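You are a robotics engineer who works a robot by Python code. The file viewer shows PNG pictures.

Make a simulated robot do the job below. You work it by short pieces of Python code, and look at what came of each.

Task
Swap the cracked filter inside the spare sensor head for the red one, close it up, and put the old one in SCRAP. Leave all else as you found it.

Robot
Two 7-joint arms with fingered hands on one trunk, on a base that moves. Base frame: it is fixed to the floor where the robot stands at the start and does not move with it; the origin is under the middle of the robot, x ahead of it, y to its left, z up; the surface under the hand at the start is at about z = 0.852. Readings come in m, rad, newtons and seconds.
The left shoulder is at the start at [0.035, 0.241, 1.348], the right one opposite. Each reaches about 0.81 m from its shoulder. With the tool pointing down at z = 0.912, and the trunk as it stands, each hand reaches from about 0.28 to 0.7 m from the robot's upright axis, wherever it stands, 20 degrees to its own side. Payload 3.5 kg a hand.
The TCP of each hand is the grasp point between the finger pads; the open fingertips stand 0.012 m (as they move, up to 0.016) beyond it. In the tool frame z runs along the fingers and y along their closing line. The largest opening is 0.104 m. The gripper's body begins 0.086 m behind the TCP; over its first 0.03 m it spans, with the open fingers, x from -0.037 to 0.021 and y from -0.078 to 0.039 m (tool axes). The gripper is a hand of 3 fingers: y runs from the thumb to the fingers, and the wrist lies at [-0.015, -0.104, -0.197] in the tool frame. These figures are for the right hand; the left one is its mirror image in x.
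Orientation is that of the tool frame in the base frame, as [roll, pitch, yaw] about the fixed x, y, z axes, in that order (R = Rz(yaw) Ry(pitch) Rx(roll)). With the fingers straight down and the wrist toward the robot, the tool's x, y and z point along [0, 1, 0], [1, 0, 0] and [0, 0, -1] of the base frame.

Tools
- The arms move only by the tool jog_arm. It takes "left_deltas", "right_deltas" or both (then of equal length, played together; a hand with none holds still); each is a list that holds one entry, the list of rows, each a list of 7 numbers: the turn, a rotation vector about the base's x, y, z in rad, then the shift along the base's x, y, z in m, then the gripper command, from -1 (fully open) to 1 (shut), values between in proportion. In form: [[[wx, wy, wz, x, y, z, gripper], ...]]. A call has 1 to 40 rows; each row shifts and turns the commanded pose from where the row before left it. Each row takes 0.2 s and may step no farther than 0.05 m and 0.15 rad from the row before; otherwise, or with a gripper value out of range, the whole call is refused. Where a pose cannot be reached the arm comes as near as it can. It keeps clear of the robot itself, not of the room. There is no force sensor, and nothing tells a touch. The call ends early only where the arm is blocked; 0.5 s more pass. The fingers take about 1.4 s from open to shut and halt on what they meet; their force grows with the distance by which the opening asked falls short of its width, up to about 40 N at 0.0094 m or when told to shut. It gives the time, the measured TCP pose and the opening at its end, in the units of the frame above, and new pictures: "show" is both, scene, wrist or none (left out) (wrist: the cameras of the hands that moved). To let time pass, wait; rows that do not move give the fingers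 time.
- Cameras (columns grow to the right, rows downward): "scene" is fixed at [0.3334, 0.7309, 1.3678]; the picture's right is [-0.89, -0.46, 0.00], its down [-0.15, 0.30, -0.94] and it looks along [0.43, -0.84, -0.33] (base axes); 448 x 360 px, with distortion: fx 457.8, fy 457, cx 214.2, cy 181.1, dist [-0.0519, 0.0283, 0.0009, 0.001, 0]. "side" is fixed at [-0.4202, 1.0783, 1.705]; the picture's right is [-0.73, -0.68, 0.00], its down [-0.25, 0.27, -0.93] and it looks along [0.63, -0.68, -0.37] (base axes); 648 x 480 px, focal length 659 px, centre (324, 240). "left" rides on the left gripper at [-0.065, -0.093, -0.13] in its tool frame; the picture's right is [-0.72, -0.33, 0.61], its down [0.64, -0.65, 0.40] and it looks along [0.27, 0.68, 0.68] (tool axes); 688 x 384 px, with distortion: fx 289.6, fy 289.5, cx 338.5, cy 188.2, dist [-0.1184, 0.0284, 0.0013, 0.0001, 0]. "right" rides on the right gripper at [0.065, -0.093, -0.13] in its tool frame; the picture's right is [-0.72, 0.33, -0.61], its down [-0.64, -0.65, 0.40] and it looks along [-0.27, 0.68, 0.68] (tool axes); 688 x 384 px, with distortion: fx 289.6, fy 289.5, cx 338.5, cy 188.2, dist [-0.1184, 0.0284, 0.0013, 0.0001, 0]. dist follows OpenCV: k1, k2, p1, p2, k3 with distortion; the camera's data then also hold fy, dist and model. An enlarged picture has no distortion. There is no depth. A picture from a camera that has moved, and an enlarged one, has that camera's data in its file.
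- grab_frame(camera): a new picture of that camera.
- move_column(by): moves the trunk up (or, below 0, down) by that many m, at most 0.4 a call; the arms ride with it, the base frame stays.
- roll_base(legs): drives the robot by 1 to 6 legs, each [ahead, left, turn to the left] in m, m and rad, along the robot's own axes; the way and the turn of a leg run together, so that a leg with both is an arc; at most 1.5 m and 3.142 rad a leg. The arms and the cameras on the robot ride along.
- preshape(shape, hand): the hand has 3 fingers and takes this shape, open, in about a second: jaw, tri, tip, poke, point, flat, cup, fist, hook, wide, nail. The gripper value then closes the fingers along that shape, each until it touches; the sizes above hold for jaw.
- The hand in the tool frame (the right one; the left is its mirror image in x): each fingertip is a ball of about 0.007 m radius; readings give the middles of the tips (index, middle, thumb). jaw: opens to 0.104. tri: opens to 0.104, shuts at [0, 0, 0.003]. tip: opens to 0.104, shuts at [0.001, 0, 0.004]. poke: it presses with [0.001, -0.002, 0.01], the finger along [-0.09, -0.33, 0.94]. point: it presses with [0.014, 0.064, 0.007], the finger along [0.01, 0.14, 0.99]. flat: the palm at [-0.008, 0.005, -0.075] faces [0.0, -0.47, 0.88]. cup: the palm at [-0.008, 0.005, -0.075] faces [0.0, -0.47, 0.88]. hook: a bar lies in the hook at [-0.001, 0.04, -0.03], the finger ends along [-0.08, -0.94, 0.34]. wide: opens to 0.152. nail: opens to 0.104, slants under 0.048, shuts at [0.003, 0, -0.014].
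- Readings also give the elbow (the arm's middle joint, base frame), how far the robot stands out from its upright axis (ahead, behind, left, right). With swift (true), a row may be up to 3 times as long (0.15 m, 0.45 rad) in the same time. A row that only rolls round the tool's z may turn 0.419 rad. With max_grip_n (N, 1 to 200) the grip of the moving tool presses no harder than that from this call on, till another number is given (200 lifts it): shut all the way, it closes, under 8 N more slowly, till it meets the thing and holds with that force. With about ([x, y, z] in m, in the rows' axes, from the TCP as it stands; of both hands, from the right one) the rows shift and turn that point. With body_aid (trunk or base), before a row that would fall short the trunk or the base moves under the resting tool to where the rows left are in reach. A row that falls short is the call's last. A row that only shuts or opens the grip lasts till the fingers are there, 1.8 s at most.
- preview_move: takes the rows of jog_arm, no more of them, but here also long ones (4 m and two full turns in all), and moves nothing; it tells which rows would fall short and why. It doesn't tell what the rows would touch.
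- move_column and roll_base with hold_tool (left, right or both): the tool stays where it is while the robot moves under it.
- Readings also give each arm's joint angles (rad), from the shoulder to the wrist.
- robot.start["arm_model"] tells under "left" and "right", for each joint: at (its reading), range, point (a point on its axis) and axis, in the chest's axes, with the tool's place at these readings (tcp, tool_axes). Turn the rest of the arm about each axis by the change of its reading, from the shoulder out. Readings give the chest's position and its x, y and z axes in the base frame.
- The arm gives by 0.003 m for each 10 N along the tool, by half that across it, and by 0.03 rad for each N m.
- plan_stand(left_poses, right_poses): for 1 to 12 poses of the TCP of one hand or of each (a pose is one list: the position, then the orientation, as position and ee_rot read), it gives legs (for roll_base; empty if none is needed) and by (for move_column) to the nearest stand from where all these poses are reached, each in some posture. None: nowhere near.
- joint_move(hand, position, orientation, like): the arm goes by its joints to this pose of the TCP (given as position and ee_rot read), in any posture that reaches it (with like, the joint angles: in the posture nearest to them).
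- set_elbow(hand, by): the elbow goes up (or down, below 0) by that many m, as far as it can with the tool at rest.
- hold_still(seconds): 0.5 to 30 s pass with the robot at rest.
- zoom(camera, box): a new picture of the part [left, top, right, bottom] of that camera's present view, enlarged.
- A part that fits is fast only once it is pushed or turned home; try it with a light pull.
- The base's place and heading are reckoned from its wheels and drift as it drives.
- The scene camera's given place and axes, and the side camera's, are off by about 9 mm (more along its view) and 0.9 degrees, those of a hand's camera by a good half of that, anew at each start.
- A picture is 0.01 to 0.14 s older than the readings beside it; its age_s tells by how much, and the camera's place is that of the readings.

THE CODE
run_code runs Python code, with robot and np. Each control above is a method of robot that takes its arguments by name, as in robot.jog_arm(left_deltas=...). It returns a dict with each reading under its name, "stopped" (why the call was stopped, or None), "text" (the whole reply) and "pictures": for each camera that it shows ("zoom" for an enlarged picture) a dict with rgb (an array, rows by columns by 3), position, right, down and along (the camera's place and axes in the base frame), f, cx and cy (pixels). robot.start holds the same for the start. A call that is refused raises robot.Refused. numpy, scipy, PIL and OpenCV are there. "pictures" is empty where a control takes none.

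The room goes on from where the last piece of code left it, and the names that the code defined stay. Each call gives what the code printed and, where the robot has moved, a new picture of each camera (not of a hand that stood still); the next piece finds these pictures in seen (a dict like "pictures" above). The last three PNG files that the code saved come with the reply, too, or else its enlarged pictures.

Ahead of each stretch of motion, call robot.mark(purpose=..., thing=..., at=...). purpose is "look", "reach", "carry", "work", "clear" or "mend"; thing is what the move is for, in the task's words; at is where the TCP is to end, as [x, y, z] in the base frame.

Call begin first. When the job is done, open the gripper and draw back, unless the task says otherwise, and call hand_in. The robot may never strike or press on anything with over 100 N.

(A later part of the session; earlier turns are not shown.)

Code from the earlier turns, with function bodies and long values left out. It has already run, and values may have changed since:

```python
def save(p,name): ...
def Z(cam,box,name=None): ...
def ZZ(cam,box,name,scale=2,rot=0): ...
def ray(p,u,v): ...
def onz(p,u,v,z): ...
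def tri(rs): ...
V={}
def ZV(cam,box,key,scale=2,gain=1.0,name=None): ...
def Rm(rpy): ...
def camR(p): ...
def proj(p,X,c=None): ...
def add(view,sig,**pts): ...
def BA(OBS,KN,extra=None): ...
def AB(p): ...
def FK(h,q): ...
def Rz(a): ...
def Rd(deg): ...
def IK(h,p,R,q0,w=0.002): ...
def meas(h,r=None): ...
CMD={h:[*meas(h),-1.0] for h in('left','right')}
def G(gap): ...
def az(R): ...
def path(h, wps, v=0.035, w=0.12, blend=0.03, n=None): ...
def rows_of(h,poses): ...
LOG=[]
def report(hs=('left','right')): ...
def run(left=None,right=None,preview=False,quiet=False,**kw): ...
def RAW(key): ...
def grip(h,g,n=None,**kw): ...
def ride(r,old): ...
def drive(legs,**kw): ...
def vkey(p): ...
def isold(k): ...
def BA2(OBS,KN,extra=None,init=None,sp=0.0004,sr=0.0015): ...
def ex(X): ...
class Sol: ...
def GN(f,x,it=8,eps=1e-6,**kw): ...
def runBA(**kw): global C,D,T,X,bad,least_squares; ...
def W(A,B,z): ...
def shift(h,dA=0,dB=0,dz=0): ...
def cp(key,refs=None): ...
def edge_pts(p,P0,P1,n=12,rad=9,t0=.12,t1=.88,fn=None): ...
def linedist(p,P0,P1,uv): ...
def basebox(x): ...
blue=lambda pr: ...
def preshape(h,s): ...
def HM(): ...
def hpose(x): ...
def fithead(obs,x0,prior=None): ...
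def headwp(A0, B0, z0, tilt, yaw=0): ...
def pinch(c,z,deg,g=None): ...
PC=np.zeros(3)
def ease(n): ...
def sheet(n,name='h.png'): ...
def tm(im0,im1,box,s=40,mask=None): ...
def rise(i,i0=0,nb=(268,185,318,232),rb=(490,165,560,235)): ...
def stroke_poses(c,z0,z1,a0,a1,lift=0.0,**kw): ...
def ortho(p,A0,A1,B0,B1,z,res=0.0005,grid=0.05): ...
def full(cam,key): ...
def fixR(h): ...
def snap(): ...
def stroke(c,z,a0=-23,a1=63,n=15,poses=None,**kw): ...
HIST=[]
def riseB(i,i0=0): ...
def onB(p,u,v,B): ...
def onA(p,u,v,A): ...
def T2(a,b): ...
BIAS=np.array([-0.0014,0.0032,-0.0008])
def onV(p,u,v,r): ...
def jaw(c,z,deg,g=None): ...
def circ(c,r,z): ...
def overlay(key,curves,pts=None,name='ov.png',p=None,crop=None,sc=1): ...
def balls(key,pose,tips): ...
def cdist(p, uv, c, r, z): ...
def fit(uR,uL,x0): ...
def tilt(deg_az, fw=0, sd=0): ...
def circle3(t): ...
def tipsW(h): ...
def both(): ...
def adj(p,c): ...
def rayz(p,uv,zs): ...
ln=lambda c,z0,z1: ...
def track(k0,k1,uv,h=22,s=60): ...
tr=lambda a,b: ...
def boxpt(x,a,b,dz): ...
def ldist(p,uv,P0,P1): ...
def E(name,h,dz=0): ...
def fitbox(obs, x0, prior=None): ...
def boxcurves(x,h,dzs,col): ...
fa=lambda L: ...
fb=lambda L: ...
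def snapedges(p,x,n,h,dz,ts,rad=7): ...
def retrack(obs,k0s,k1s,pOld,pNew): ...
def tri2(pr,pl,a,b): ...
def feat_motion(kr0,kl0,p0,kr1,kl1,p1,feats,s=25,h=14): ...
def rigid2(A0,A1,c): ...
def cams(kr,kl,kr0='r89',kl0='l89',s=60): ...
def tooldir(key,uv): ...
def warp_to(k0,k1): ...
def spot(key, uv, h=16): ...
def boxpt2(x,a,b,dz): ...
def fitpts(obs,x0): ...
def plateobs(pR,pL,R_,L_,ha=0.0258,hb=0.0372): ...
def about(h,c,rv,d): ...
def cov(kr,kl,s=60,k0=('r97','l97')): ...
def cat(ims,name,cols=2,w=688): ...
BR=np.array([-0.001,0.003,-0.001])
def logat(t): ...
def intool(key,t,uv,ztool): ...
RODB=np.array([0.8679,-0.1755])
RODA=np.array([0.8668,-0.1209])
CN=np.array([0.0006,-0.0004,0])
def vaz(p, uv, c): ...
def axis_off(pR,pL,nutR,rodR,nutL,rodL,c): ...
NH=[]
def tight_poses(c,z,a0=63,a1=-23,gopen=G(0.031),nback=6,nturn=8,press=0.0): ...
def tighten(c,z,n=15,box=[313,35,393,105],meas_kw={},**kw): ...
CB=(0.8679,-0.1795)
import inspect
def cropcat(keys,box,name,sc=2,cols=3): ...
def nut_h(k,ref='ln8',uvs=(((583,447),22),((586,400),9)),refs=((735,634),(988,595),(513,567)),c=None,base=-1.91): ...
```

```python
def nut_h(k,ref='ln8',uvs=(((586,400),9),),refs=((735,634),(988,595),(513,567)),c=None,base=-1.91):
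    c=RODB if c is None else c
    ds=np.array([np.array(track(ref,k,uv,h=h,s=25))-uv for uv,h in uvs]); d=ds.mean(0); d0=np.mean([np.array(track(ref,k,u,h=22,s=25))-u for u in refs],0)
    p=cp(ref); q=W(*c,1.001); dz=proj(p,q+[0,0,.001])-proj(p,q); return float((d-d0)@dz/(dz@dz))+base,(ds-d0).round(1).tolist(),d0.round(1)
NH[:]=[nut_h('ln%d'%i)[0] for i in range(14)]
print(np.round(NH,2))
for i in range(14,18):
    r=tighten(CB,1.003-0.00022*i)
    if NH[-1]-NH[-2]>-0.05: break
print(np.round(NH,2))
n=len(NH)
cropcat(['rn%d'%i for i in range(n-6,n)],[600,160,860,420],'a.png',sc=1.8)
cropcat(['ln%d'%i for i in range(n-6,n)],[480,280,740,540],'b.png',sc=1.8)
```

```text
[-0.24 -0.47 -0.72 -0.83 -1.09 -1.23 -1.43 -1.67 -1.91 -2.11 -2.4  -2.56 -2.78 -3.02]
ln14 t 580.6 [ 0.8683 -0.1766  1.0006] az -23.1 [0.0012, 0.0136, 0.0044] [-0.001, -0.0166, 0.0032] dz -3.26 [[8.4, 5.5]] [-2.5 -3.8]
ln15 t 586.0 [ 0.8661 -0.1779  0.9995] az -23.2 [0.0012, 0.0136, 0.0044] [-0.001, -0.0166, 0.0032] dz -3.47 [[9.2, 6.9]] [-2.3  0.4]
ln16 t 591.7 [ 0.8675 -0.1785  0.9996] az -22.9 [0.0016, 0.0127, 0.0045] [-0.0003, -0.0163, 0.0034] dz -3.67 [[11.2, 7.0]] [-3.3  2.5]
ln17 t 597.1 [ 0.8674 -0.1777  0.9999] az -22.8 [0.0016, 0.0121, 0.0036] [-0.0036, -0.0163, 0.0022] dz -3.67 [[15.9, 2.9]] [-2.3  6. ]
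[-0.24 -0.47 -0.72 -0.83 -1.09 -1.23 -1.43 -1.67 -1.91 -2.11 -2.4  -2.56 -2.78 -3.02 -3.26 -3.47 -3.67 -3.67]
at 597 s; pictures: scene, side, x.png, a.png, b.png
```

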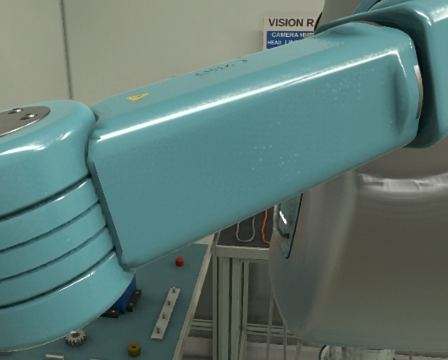

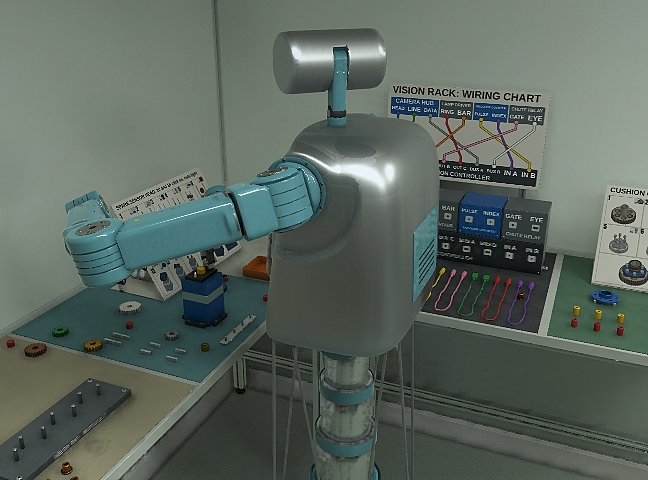

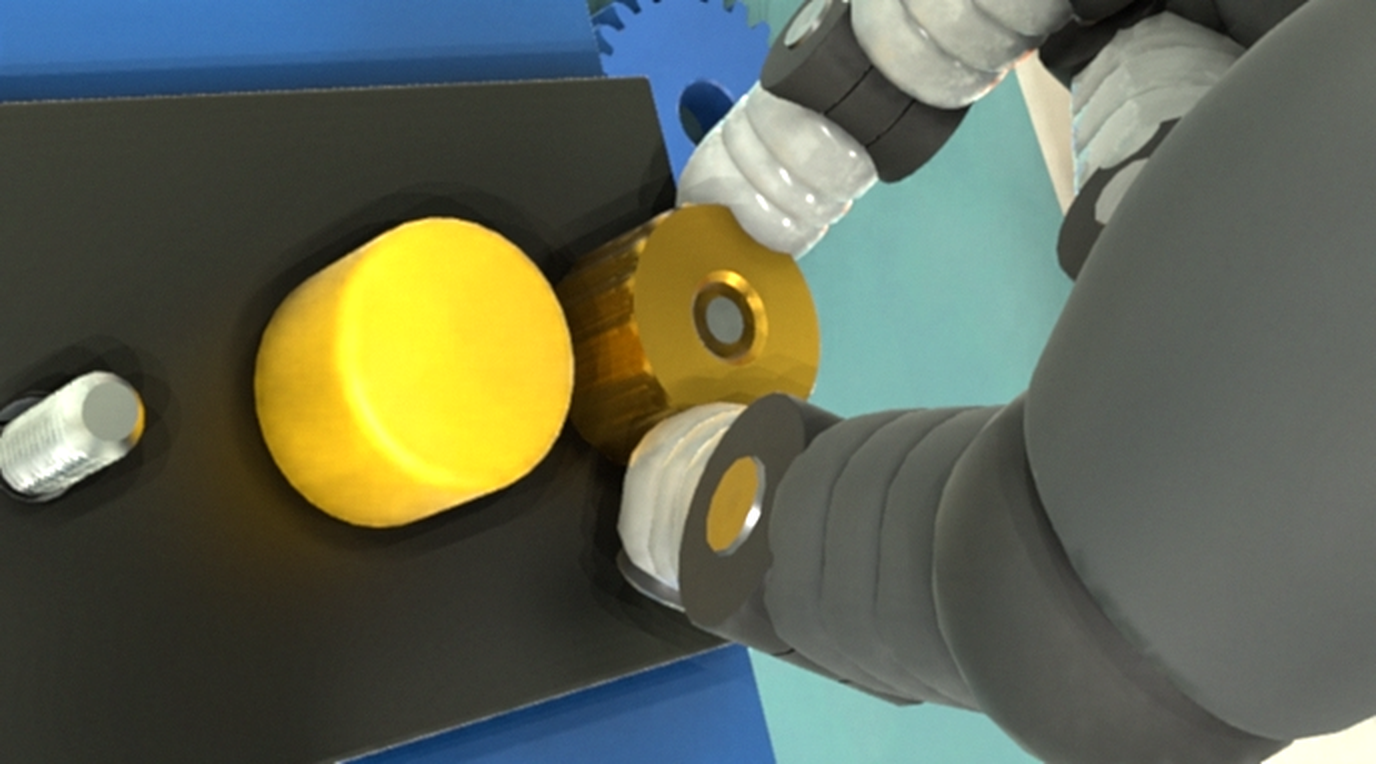

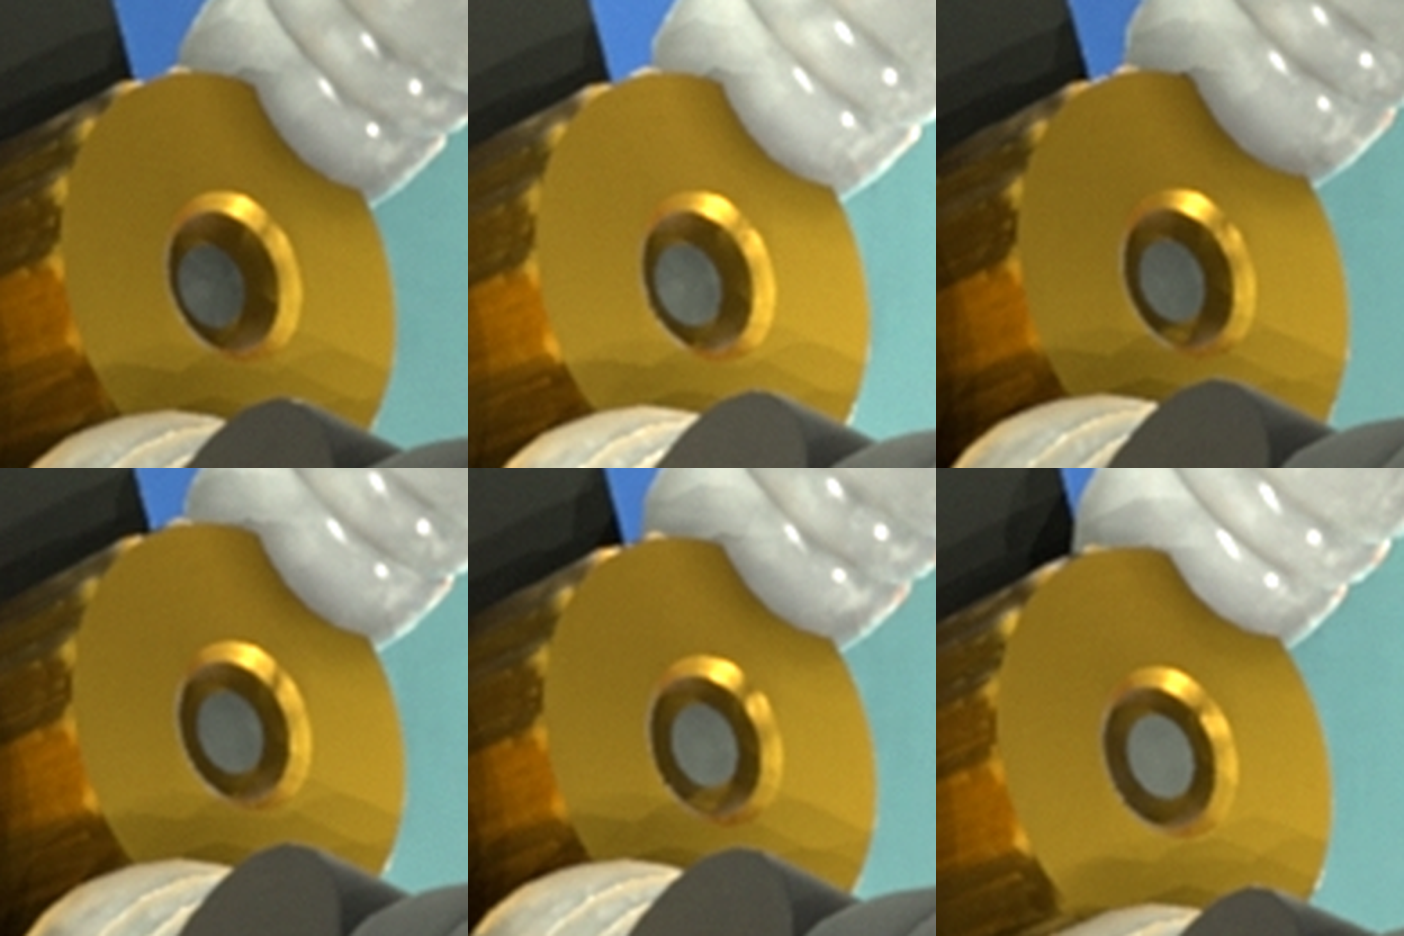

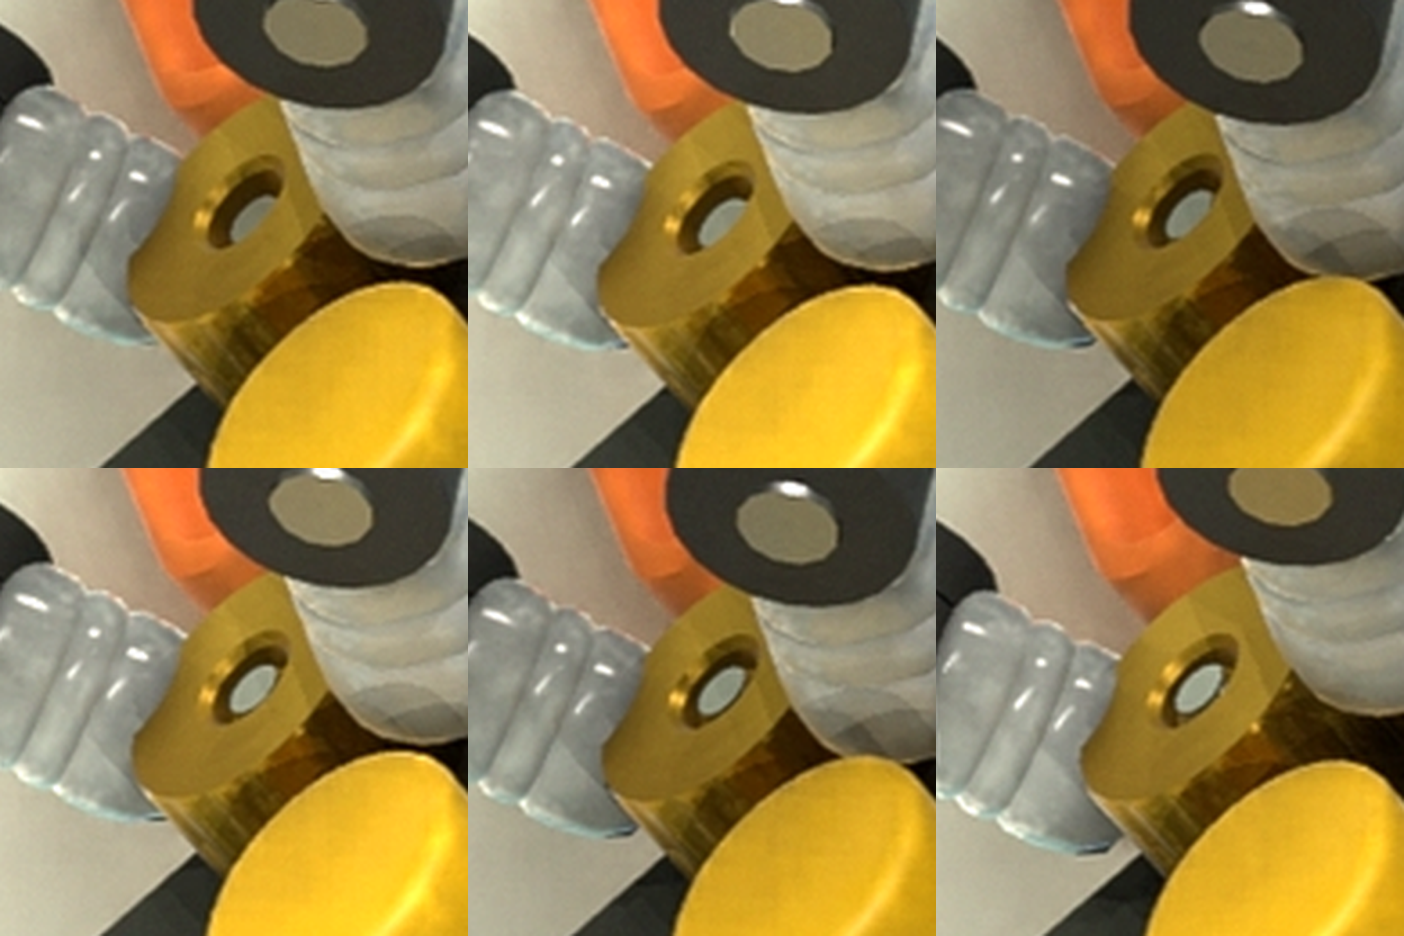

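```python
fs=[k for k,v in globals().items() if inspect.isfunction(v) and not k.startswith('_')]
print(fs)
for r in LOG:
    if 60<r['clock']<175:
        p,R=meas('right',r); print(r['clock'],AB(p).round(4),'az %.1f'%az(R),r['right_finger_gap'],r['right_fingertips'][0],r['right_fingertips'][2], [s for s in r['text'].split('.') if 'grip' in s][:1])
print(LOG[-1]['text'])
```

```text
['save', 'Z', 'ZZ', 'least_squares', 'ray', 'onz', 'tri', 'ZV', 'Rm', 'camR', 'proj', 'add', 'tipsW', 'BA', 'ex', 'cp', 'AB', 'FK', 'Rz', 'Rd', 'IK', 'meas', 'G', 'az', 'path', 'rows_of', 'report', 'ROOM', 'run', 'RAW', 'grip', 'ride', 'drive', 'vkey', 'isold', 'BA2', 'GN', 'runBA', 'W', 'shift', 'edge_pts', 'linedist', 'basebox', 'blue', 'E', 'f', 'preshape', 'HM', 'hpose', 'fithead', 'headwp', 'pinch', 'ease', 'stroke_poses', 'stroke', 'sheet', 'tm', 'rise', 'snap', 'ortho', 'full', 'fixR', 'riseB', 'onB', 'onA', 'T2', 'onV', 'jaw', 'circ', 'overlay', 'balls', 'cdist', 'fa', 'fb', 'fit', 'tilt', 'circle3', 'both', 'adj', 'rayz', 'ln', 'track', 'tr', 'boxpt', 'ldist', 'fitbox', 'boxcurves', 'snapedges', 'retrack', 'tri2', 'feat_motion', 'rigid2', 'cams', 'tooldir', 'warp_to', 'spot', 'boxpt2', 'fitpts', 'plateobs', 'about', 'cov', 'cat', 'logat', 'intool', 'vaz', 'axis_off', 'tight_poses', 'nut_h', 'tighten', 'cropcat']
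62.0 [ 0.855  -0.1469  0.9714] az 19.9 0.0649 [0.0052, 0.0412, 0.0056] [0.0009, -0.0385, 0.0037] []
63.8 [ 0.8682 -0.1473  0.9689] az 20.0 0.064 [0.0067, 0.04, 0.0035] [0.0009, -0.0387, 0.0027] []
65.2 [ 0.8681 -0.1478  0.9682] az 20.0 0.0965 [0.006, 0.0509, 0.0046] [0.0001, -0.0571, 0.0015] []
66.5 [ 0.8676 -0.1197  1.0298] az 20.1 0.099 [0.0064, 0.0585, 0.003] [0.0001, -0.0599, 0.003] []
70.4 [ 0.8678 -0.1212  0.9975] az -22.8 0.0338 [-0.0003, 0.0252, 0.0043] [-0.0004, -0.0259, 0.0031] []
71.9 [ 0.8678 -0.1211  0.9973] az -22.8 0.0148 [-0.0006, 0.0127, 0.004] [-0.0004, -0.0159, 0.0029] []
75.6 [ 0.8676 -0.1197  0.9989] az 62.9 0.0145 [0.0007, 0.0135, 0.0031] [-0.0004, -0.0159, 0.0029] []
81.5 [ 0.8659 -0.1189  1.0013] az 62.9 0.0146 [0.0007, 0.0135, 0.0031] [0.0023, -0.0164, 0.0027] []
87.9 [ 0.865  -0.1191  1.0003] az 63.1 0.0164 [0.0007, 0.0135, 0.0031] [0.0004, -0.0158, 0.0034] []
94.0 [ 0.8649 -0.1191  1.0003] az 62.9 0.0147 [0.0004, 0.015, 0.004] [0.0012, -0.0159, 0.0033] []
100.0 [ 0.865  -0.1188  1.    ] az 62.9 0.0141 [-0.0003, 0.0135, 0.0043] [0.0012, -0.0159, 0.0033] []
106.2 [ 0.8661 -0.1194  1.001 ] az 62.9 0.0148 [-0.0003, 0.0135, 0.0043] [0.0012, -0.0159, 0.0033] []
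112.2 [ 0.8666 -0.1196  1.0014] az 62.6 0.0172 [-0.0003, 0.0135, 0.0043] [0.0013, -0.0161, 0.0012] []
118.4 [ 0.8662 -0.1195  1.0016] az 62.8 0.0164 [-0.0003, 0.0135, 0.0043] [0.0012, -0.0155, 0.0033] []
124.4 [ 0.8675 -0.1192  1.0017] az 63.0 0.0157 [-0.0003, 0.0135, 0.0043] [0.0012, -0.0155, 0.0033] []
130.5 [ 0.8674 -0.1194  1.0015] az 62.7 0.0167 [-0.0003, 0.0135, 0.0043] [0.0012, -0.0155, 0.0033] []
136.6 [ 0.8648 -0.1197  1.0018] az 62.8 0.0163 [0.0003, 0.014, 0.0029] [0.0009, -0.0151, 0.0027] []
142.6 [ 0.8663 -0.1203  1.0015] az 62.5 0.015 [0.0002, 0.0156, 0.0034] [-0.0004, -0.0154, 0.0028] []
148.5 [ 0.8673 -0.1196  1.0024] az 62.6 0.0163 [0.0004, 0.0143, 0.0046] [0.0008, -0.0164, 0.003] []
154.0 [ 0.8673 -0.1189  1.0031] az 62.6 0.0144 [0.0016, 0.0125, 0.0054] [0.0008, -0.0164, 0.003] []
159.9 [ 0.8672 -0.1192  1.0028] az 62.6 0.0166 [0.0, 0.0133, 0.004] [0.0008, -0.0164, 0.003] []
165.9 [ 0.8672 -0.1194  1.0041] az 62.5 0.0181 [0.0, 0.0133, 0.004] [0.0, -0.0157, 0.0017] []
171.6 [ 0.8661 -0.118   1.0035] az 62.6 0.0156 [0.0, 0.0133, 0.004] [0.0016, -0.0144, 0.0033] []
clock: 597.1
left_position: [0.8002, 0.3955, 1.0695]
left_ee_rot: [-3.138, 0.002, 0.526]
left_finger_gap: 0.0602
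left_shape: jaw
left_fingertips: [[-0.0063, 0.0371, 0.0045], [0.0101, 0.0367, 0.0043], [0.0007, -0.0378, 0.0019]]
left_joint angles: [1.335, 0.761, -1.445, 1.632, 1.742, -0.977, -0.654]
left_elbow: [0.506, 0.6034, 1.2837]
right_position: [0.8759, 0.1297, 0.9999]
right_ee_rot: [3.135, 0.003, 1.172]
right_finger_gap: 0.0122
right_shape: tip
right_fingertips: [[0.0016, 0.0121, 0.0036], [-0.0082, -0.0018, -0.0577], [-0.0036, -0.0163, 0.0022]]
right_joint angles: [0.618, 0.284, -0.89, 1.855, -0.049, -2.005, 1.484]
right_elbow: [0.7043, -0.1015, 1.1093]
right joints allow a turn about the tool's z of: [0.0, -4.538]
trunk travel left (down, up): [-0.443, 0.311]
robot x, y, heading: [0.4047, 0.1094, 0.35]
stands out: [0.523, 0.24, 0.496, 0.371]
chest position: [0.4167, 0.1165, 1.3493]
chest axes: [[0.9388, 0.3419, -0.0412], [-0.3422, 0.9396, 0.0003], [0.0388, 0.0139, 0.9991]]
at 597 s; pictures: none, as the robot has not moved
```

```python
print([k for k in V if k[0] not in 'rl'])
for k in ['r5','r6','r7','r8','r10','r11','r12','r13','r12b','r14','r15','r16','r17','r18','r21']:
    print(k,AB(np.array(V[k]['position'])).round(3),V[k]['rgb'].shape,round(V[k]['f']))
cat([V[k]['rgb'] for k in ['r13','r14','r15','r16','r17','r18']],'a.png',cols=2)
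```

```text
['s1', 'c1', 'c2', 'c3', 's2', 'c4', 's10', 's11', 's12', 's14', 's16', 'tmpR', 'tmpL', 's20', 's37', 's51', 's53', 's62', 's63', 's64']
r5 [ 0.321 -0.412  1.163] (764, 1376, 3) 1182
r6 [ 0.321 -0.412  1.163] (764, 1376, 3) 1372
r7 [ 0.32  -0.411  1.097] (764, 1376, 3) 953
r8 [ 0.322 -0.412  1.122] (764, 1376, 3) 953
r10 [ 0.773 -0.081  1.135] (764, 1376, 3) 1088
r11 [ 0.773 -0.082  1.11 ] (764, 1376, 3) 1352
r12 [ 0.774 -0.084  1.098] (764, 1376, 3) 1352
r13 [ 0.846 -0.008  1.148] (764, 1376, 3) 1233
r12b [ 0.774 -0.084  1.098] (764, 1376, 3) 1352
r14 [ 0.846 -0.008  1.148] (764, 1376, 3) 1468
r15 [ 0.744 -0.08   1.086] (764, 1376, 3) 953
r16 [ 0.774 -0.054  1.16 ] (764, 1376, 3) 1033
r17 [ 0.843 -0.01   1.128] (764, 1376, 3) 1792
r18 [ 0.754 -0.136  1.129] (764, 1376, 3) 1792
r21 [ 0.666 -0.016  1.002] (764, 1376, 3) 1792
at 597 s; pictures: a.png
```

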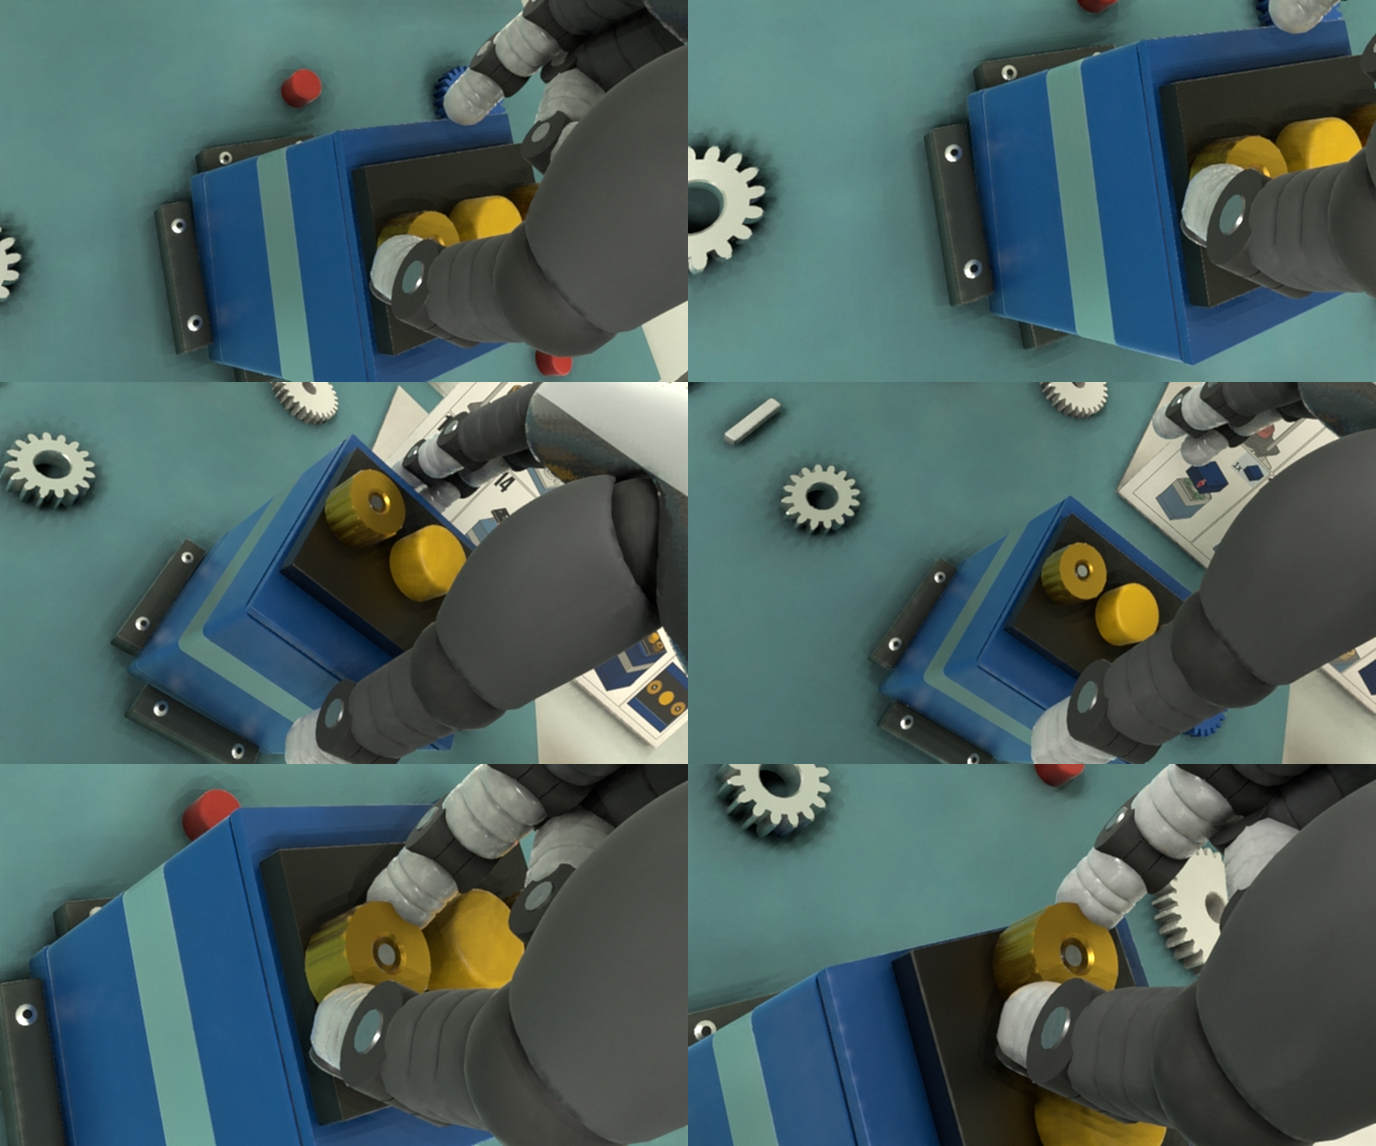

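```python
def cr(k,c,h): 
    a=np.asarray(V[k]['rgb']); return a[int(c[1]-h):int(c[1]+h),int(c[0]-h):int(c[0]+h)]
s=V['rn17']['f']/1792
print(s,len(HIST))
cat([cr('r17',(772,380),60),cr('r18',(776,385),60),cr('rn16',(737,311),60*s),cr('rn17',(731,317),60*s)],'a.png',cols=2,w=500)
cat([h[0]['rgb'] for h in HIST[:4]]+[h[0]['rgb'] for h in HIST[17:25]],'b.png',cols=4,w=344)
```

```text
1.0881696428571428 19
at 597 s; pictures: a.png, b.png
```

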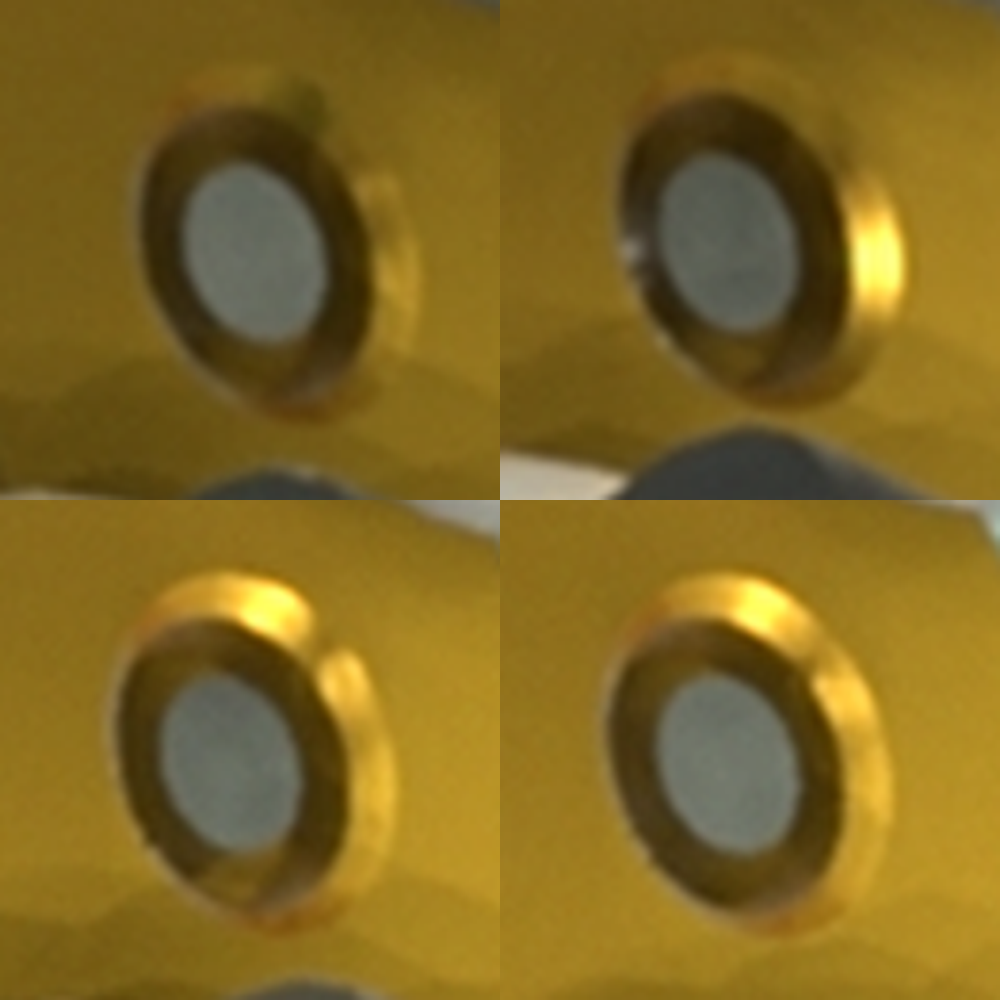

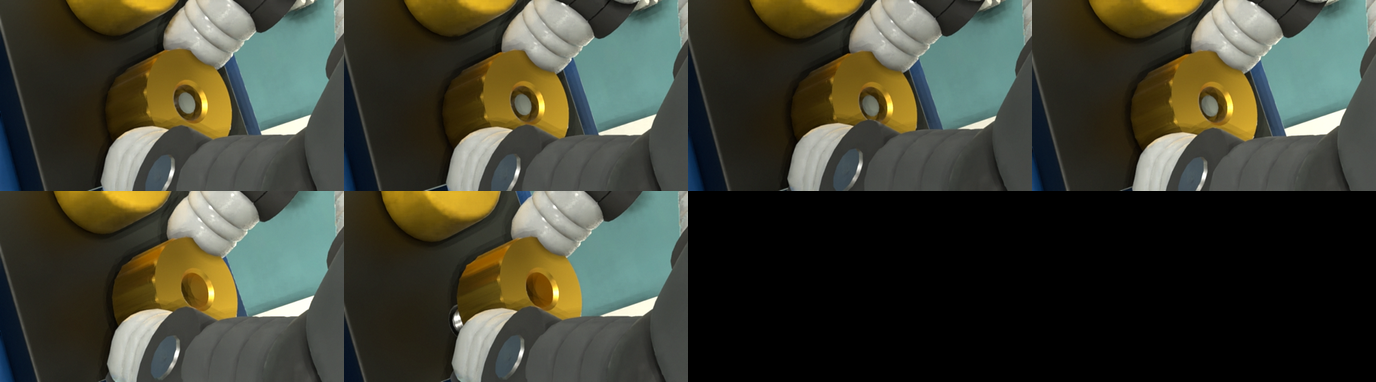

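```python
for r in LOG:
    if 470<r['clock']<512 or 171<r['clock']<200:
        p,R=meas('right',r); pl,Rl=meas('left',r); print(r['clock'],AB(p).round(4),'az %.1f'%az(R),r['right_finger_gap'],r['right_fingertips'][0],r['right_fingertips'][2],'L',AB(pl).round(3),'%.0f'%az(Rl))
for k in ['r106','r107','r108','r110','l106','l107','l108','l109','l110']: print(k,AB(np.array(V[k]['position'])).round(3),round(V[k]['f']),V[k]['cx'],V[k]['cy'])
cat([V[k]['rgb'] for k in ['r105','r106','r107','l107','r108','l108']],'a.png',cols=2)
print(CN,BR,BIAS,PC)
```

```text
171.6 [ 0.8661 -0.118   1.0035] az 62.6 0.0156 [0.0, 0.0133, 0.004] [0.0016, -0.0144, 0.0033] L [0.889 0.099 1.069] -60
177.5 [ 0.8675 -0.1204  1.0027] az 62.4 0.0152 [0.0019, 0.014, 0.0047] [0.0013, -0.0158, 0.002] L [0.89  0.099 1.068] -60
183.4 [ 0.8676 -0.1188  1.0043] az 62.5 0.0171 [0.0007, 0.0141, 0.0044] [0.0009, -0.0158, 0.0033] L [0.889 0.099 1.068] -60
184.4 [ 0.8659 -0.1193  1.0066] az 62.3 0.0171 [0.0007, 0.0141, 0.0044] [0.0009, -0.0158, 0.0033] L [0.889 0.099 1.068] -60
187.2 [ 0.7789 -0.0115  0.8714] az 57.6 0.0163 [0.0007, 0.0141, 0.0044] [0.0009, -0.0158, 0.0033] L [0.889 0.099 1.069] -60
188.2 [ 0.7798 -0.0109  0.8659] az 57.6 0.0163 [0.0007, 0.0141, 0.0044] [0.0009, -0.0158, 0.0033] L [0.889 0.099 1.069] -60
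189.6 [ 0.7804 -0.0108  0.8664] az 57.6 0.0358 [0.0001, 0.0252, 0.0037] [-0.0003, -0.0253, 0.0028] L [0.889 0.099 1.068] -60
193.3 [ 0.8658 -0.1754  1.0112] az -23.9 0.0358 [0.0001, 0.0252, 0.0037] [-0.0003, -0.0253, 0.0028] L [0.889 0.099 1.068] -60
194.3 [ 0.8652 -0.1742  0.9993] az -22.9 0.0348 [0.0001, 0.0252, 0.0037] [-0.0003, -0.0253, 0.0028] L [0.889 0.099 1.068] -60
197.5 [ 0.8665 -0.1741  0.9994] az 63.3 0.0175 [0.0009, 0.0143, 0.0036] [0.001, -0.0167, 0.0028] L [0.889 0.099 1.068] -60
470.4 [ 0.8658 -0.1506  0.9865] az 20.4 0.0732 [0.0063, 0.0443, 0.0044] [0.0006, -0.0446, 0.0034] L [0.887 0.098 1.069] -60
472.0 [ 0.8647 -0.148   0.9757] az 20.5 0.073 [0.0058, 0.0437, 0.0047] [0.0007, -0.0443, 0.0037] L [0.887 0.098 1.069] -60
473.5 [ 0.8658 -0.1491  0.9707] az 21.3 0.0731 [0.0058, 0.0446, 0.0036] [-0.0001, -0.0444, 0.0031] L [0.887 0.098 1.069] -60
474.5 [ 0.8669 -0.1485  0.9683] az 21.8 0.0723 [0.0058, 0.0446, 0.0036] [-0.0014, -0.044, 0.0023] L [0.887 0.098 1.069] -60
475.8 [ 0.8658 -0.1488  0.9662] az 21.9 0.0946 [0.0055, 0.0548, 0.0035] [-0.0009, -0.0558, 0.0026] L [0.887 0.098 1.069] -60
478.0 [ 0.8061 -0.0718  1.0188] az 45.9 0.1031 [0.0061, 0.054, 0.0042] [0.0003, -0.0601, 0.0022] L [0.887 0.098 1.069] -60
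481.2 [ 0.7938 -0.0589  0.8853] az 57.7 0.0359 [0.0003, 0.0227, 0.0042] [-0.0007, -0.026, 0.0028] L [0.887 0.098 1.069] -60
483.8 [ 0.7948 -0.0605  0.8637] az 57.7 0.018 [0.0017, 0.0142, 0.0044] [0.0004, -0.0148, 0.0028] L [0.887 0.098 1.069] -60
485.1 [ 0.795  -0.0592  0.8902] az 57.7 0.0178 [0.0017, 0.0142, 0.0044] [0.0004, -0.0148, 0.0028] L [0.887 0.098 1.069] -60
488.3 [ 0.8681 -0.1764  1.0131] az 62.7 0.0183 [0.0017, 0.0142, 0.0044] [0.0012, -0.0154, 0.0038] L [0.887 0.098 1.069] -60
489.3 [ 0.8679 -0.1771  1.0114] az 62.8 0.0183 [0.0017, 0.0142, 0.0044] [0.0012, -0.0154, 0.0038] L [0.887 0.098 1.069] -60
490.5 [ 0.8681 -0.1767  1.0038] az 62.9 0.0182 [0.0, 0.0148, 0.0043] [0.0012, -0.0154, 0.0038] L [0.887 0.098 1.069] -60
491.4 [ 0.8685 -0.1781  1.0008] az 62.7 0.0182 [0.0, 0.0148, 0.0043] [-0.0002, -0.0147, 0.0034] L [0.887 0.098 1.069] -60
493.8 [ 0.8683 -0.1775  0.9996] az -23.3 0.0177 [-0.0004, 0.0138, 0.0039] [-0.0013, -0.0159, 0.0027] L [0.887 0.098 1.07 ] -60
499.6 [ 0.8659 -0.1766  1.001 ] az -23.3 0.018 [-0.0004, 0.0138, 0.0039] [-0.0014, -0.0152, 0.0032] L [0.887 0.098 1.07 ] -60
505.0 [ 0.8658 -0.1764  1.0014] az -23.4 0.0169 [-0.0004, 0.0138, 0.0039] [-0.0014, -0.0152, 0.0032] L [0.888 0.098 1.069] -60
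510.7 [ 0.8657 -0.1763  1.0006] az -23.4 0.0181 [0.0011, 0.0149, 0.0021] [-0.001, -0.0151, 0.002] L [0.887 0.098 1.069] -60
r106 [ 0.756 -0.192  1.143] 1950 712.4 -113.6
r107 [ 0.756 -0.194  1.141] 1950 712.4 -113.6
r108 [ 0.755 -0.193  1.134] 1950 712.4 -113.6
r110 [ 0.843 -0.065  1.131] 1950 712.4 -113.6
l106 [0.807 0.178 1.199] 2937 534.6 1617.8
l107 [0.807 0.178 1.199] 2937 534.6 1617.8
l108 [0.807 0.178 1.199] 2937 534.6 1617.8
l109 [0.807 0.178 1.199] 2937 534.6 1617.8
l110 [0.807 0.178 1.199] 2937 534.6 1617.8
[ 0.0006 -0.0004  0.    ] [-0.001  0.003 -0.001] [-0.0014  0.0032 -0.0008] [0. 0. 0.]
at 597 s; pictures: a.png
```

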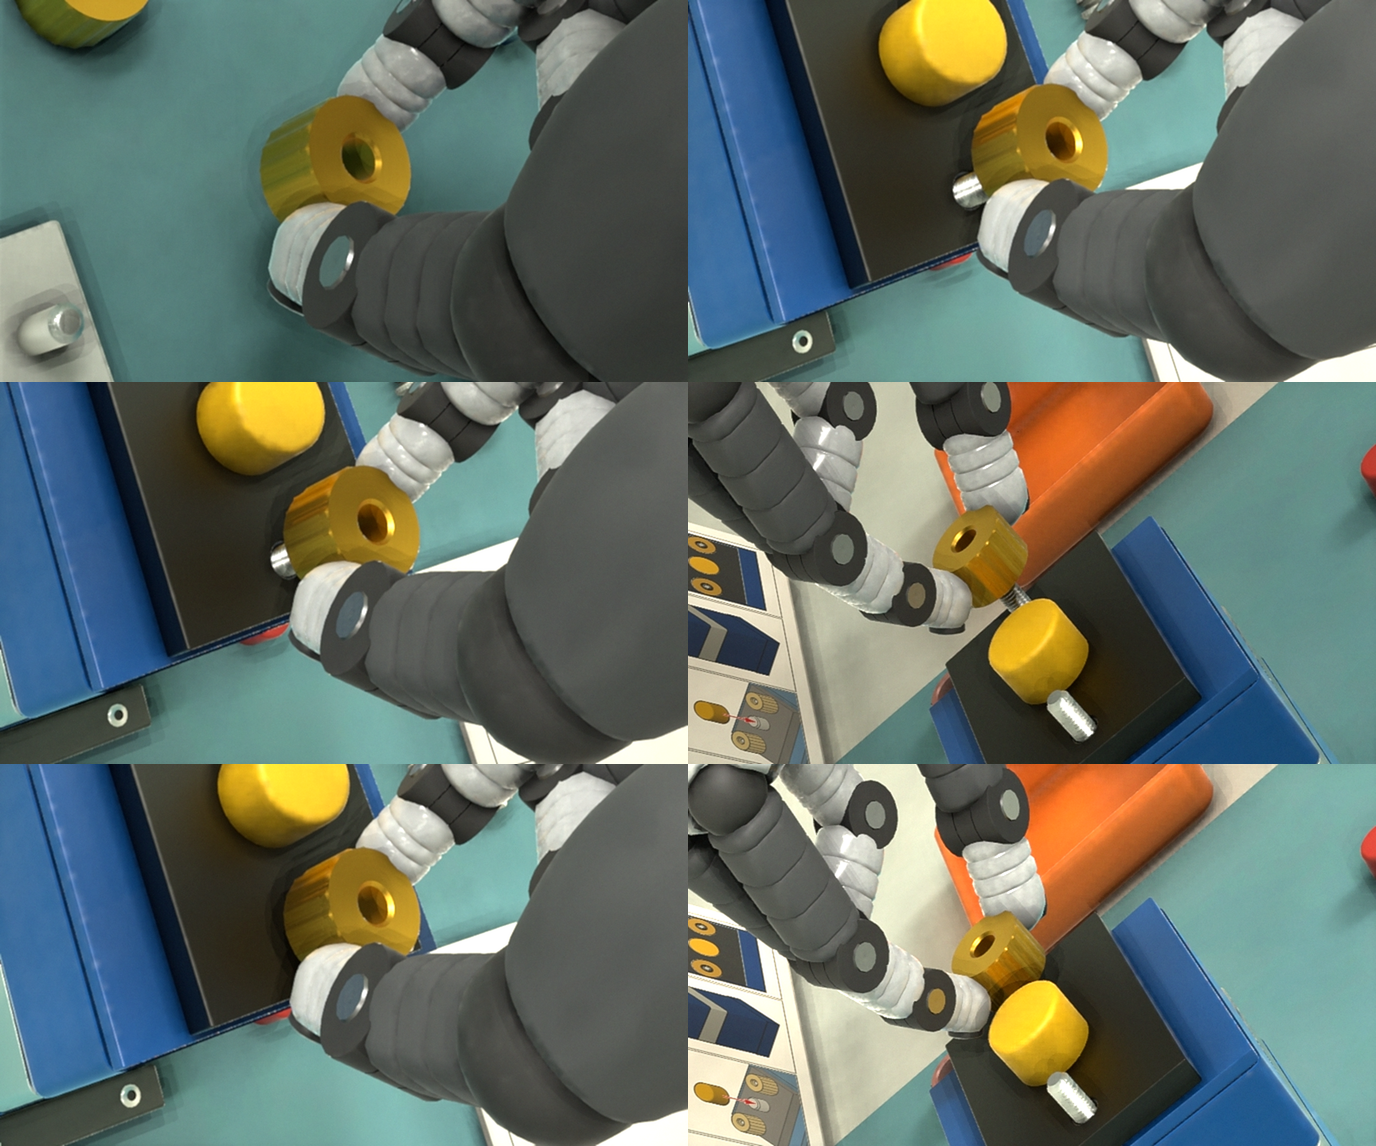

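```python
NA=np.array([0.7794,-0.0118])
p,R,g=CMD['right']
robot.mark(purpose='reach',thing='second nut of the sensor head',at=W(*NA,0.885).tolist())
ps=[(p,R,G(0.036))]
sv=list(CMD['right']); CMD['right']=list(ps[-1])
ps+=path('right',[(p+[0,0,0.03],None,None),(W(0.83,-0.09,1.035)-BR,Rd(20),None),(W(0.785,-0.025,0.99)-BR,Rd(50),None),(W(*NA,0.92)-BR,Rd(58),None),(W(*NA,0.885)-BR,None,None)],v=[0.02,0.04,0.04,0.035,0.02])
CMD['right']=sv
print(len(ps)); r=run(right=ps)
ZV('right',[270,205,400,315],'r111',2,1.6); ZV('left',[325,55,405,125],'l111',2,1.8)
```

```text
19
right pos [0.7362 0.2539 0.8864] room [ 0.7786 -0.0132  0.8864] az 58.1 err mm [-1.2  1.4  0.4] mrad [3. 3. 2.] gap 0.0373 q [ 0.36  0.26 -1.03  1.78  0.15 -1.12  0.44]
t 602.3 stopped None chest [0.4172, 0.1171, 1.3486]
at 602 s; pictures: scene, right, side, r111.png, l111.png
```

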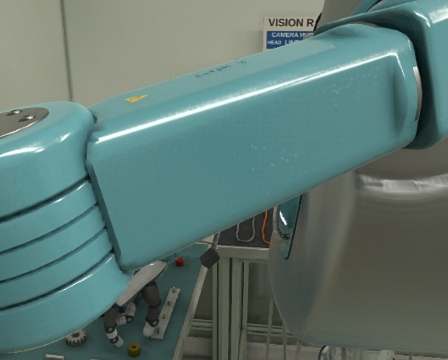

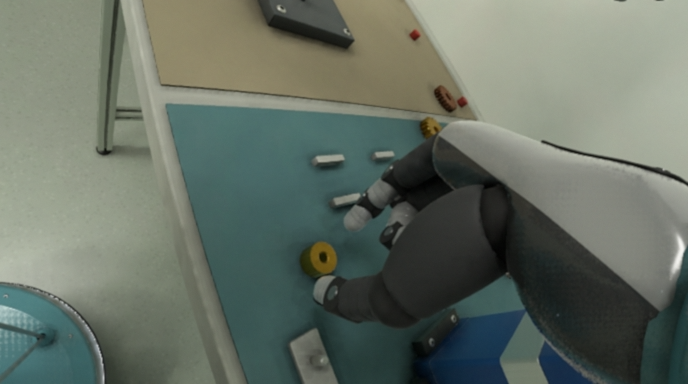

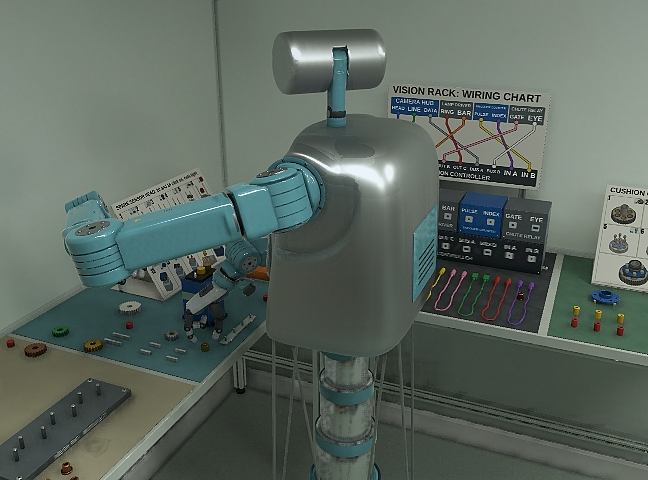

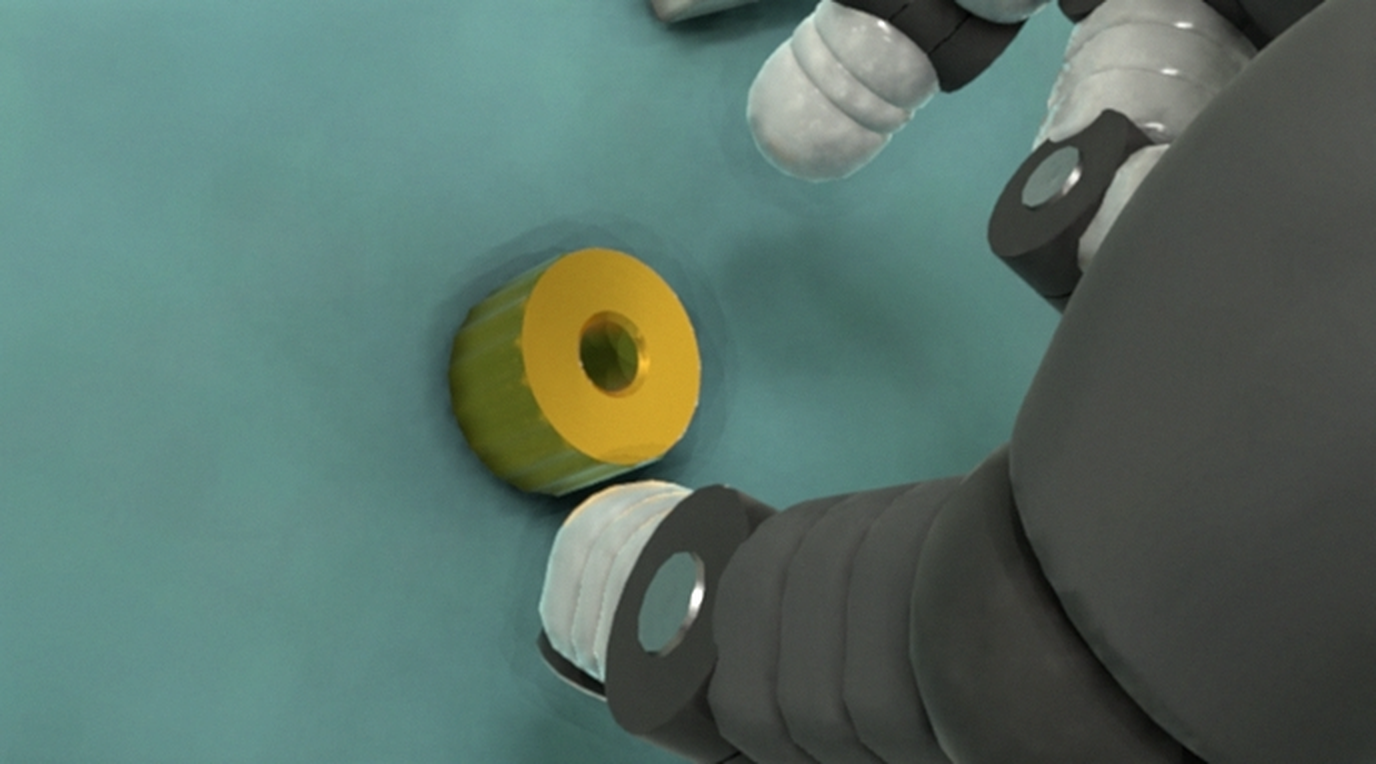

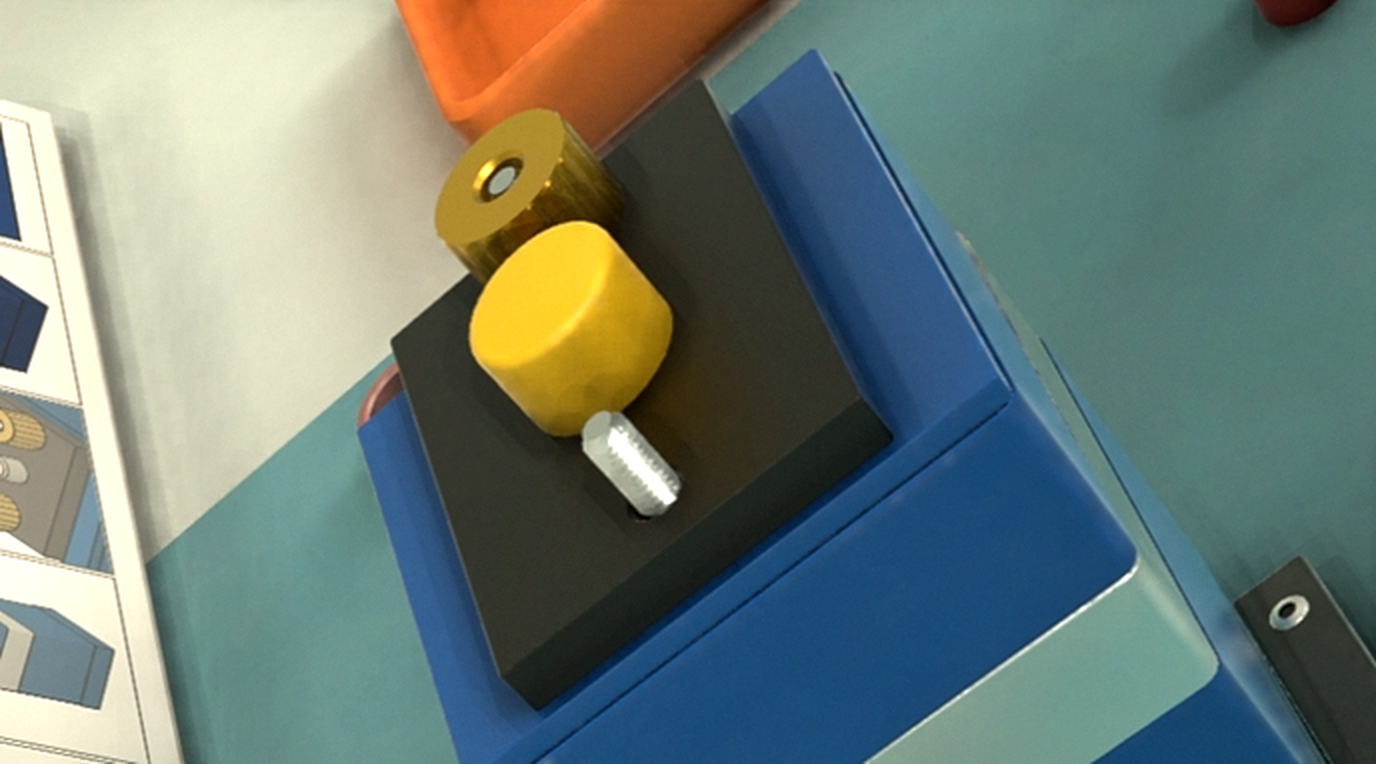

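```python
pR=cp('r111'); pL=cp('l111')
uv=[(597,248),(545,272),(523,330),(545,415),(618,464),(680,440),(700,370),(665,280)]
s=GN(lambda x:cdist(pR,uv,x[:2],x[2],0.866),np.r_[NA,0.01]); print(s.x,s.fun.round(1)); NAm=s.x[:2]
print(AB(onz(pR,612,355,0.866)), AB(onz(pL,598,428,0.9975)),AB(onz(pL,502,181,0.9975)),RODA,RODB)
```

```text
[ 0.7794 -0.0125  0.0101] [-0.1  0.2 -0.2  0.2 -0.4  0.9 -1.   0.4]
[ 0.7791 -0.0125  0.866 ] [ 0.8683 -0.1211  0.9975] [ 0.8674 -0.1765  0.9975] [ 0.8668 -0.1209] [ 0.8679 -0.1755]
at 602 s; pictures: none, as the robot has not moved
```

```python
P,R=meas('right'); tgt=W(*NAm,0.8648)-R@CN
b=P-CMD['right'][0]; b=0.5*(b+BR)
robot.mark(purpose='reach',thing='second nut of the sensor head',at=tgt.tolist())
ps=path('right',[(tgt-b,None,G(0.033))],v=0.009); ps.append((ps[-1][0],ps[-1][1],1.0))
r=run(right=ps,max_grip_n=8); print(r['right_fingertips'])
ZV('right',[270,205,400,315],'r112',2,1.6)
```

```text
right pos [0.7381 0.2551 0.8658] room [ 0.7808 -0.0127  0.8658] az 57.9 err mm [-0.4  2.5  0.7] mrad [ 5.  4. -1.] gap 0.0199 q [ 0.35  0.25 -1.03  1.71  0.14 -1.05  0.44]
t 605.1 stopped None chest [0.4172, 0.1171, 1.3486]
[[-0.0008, 0.0152, 0.0041], [-0.0079, -0.0022, -0.0531], [0.0002, -0.0155, 0.0027]]
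at 605 s; pictures: scene, right, side, r112.png
```

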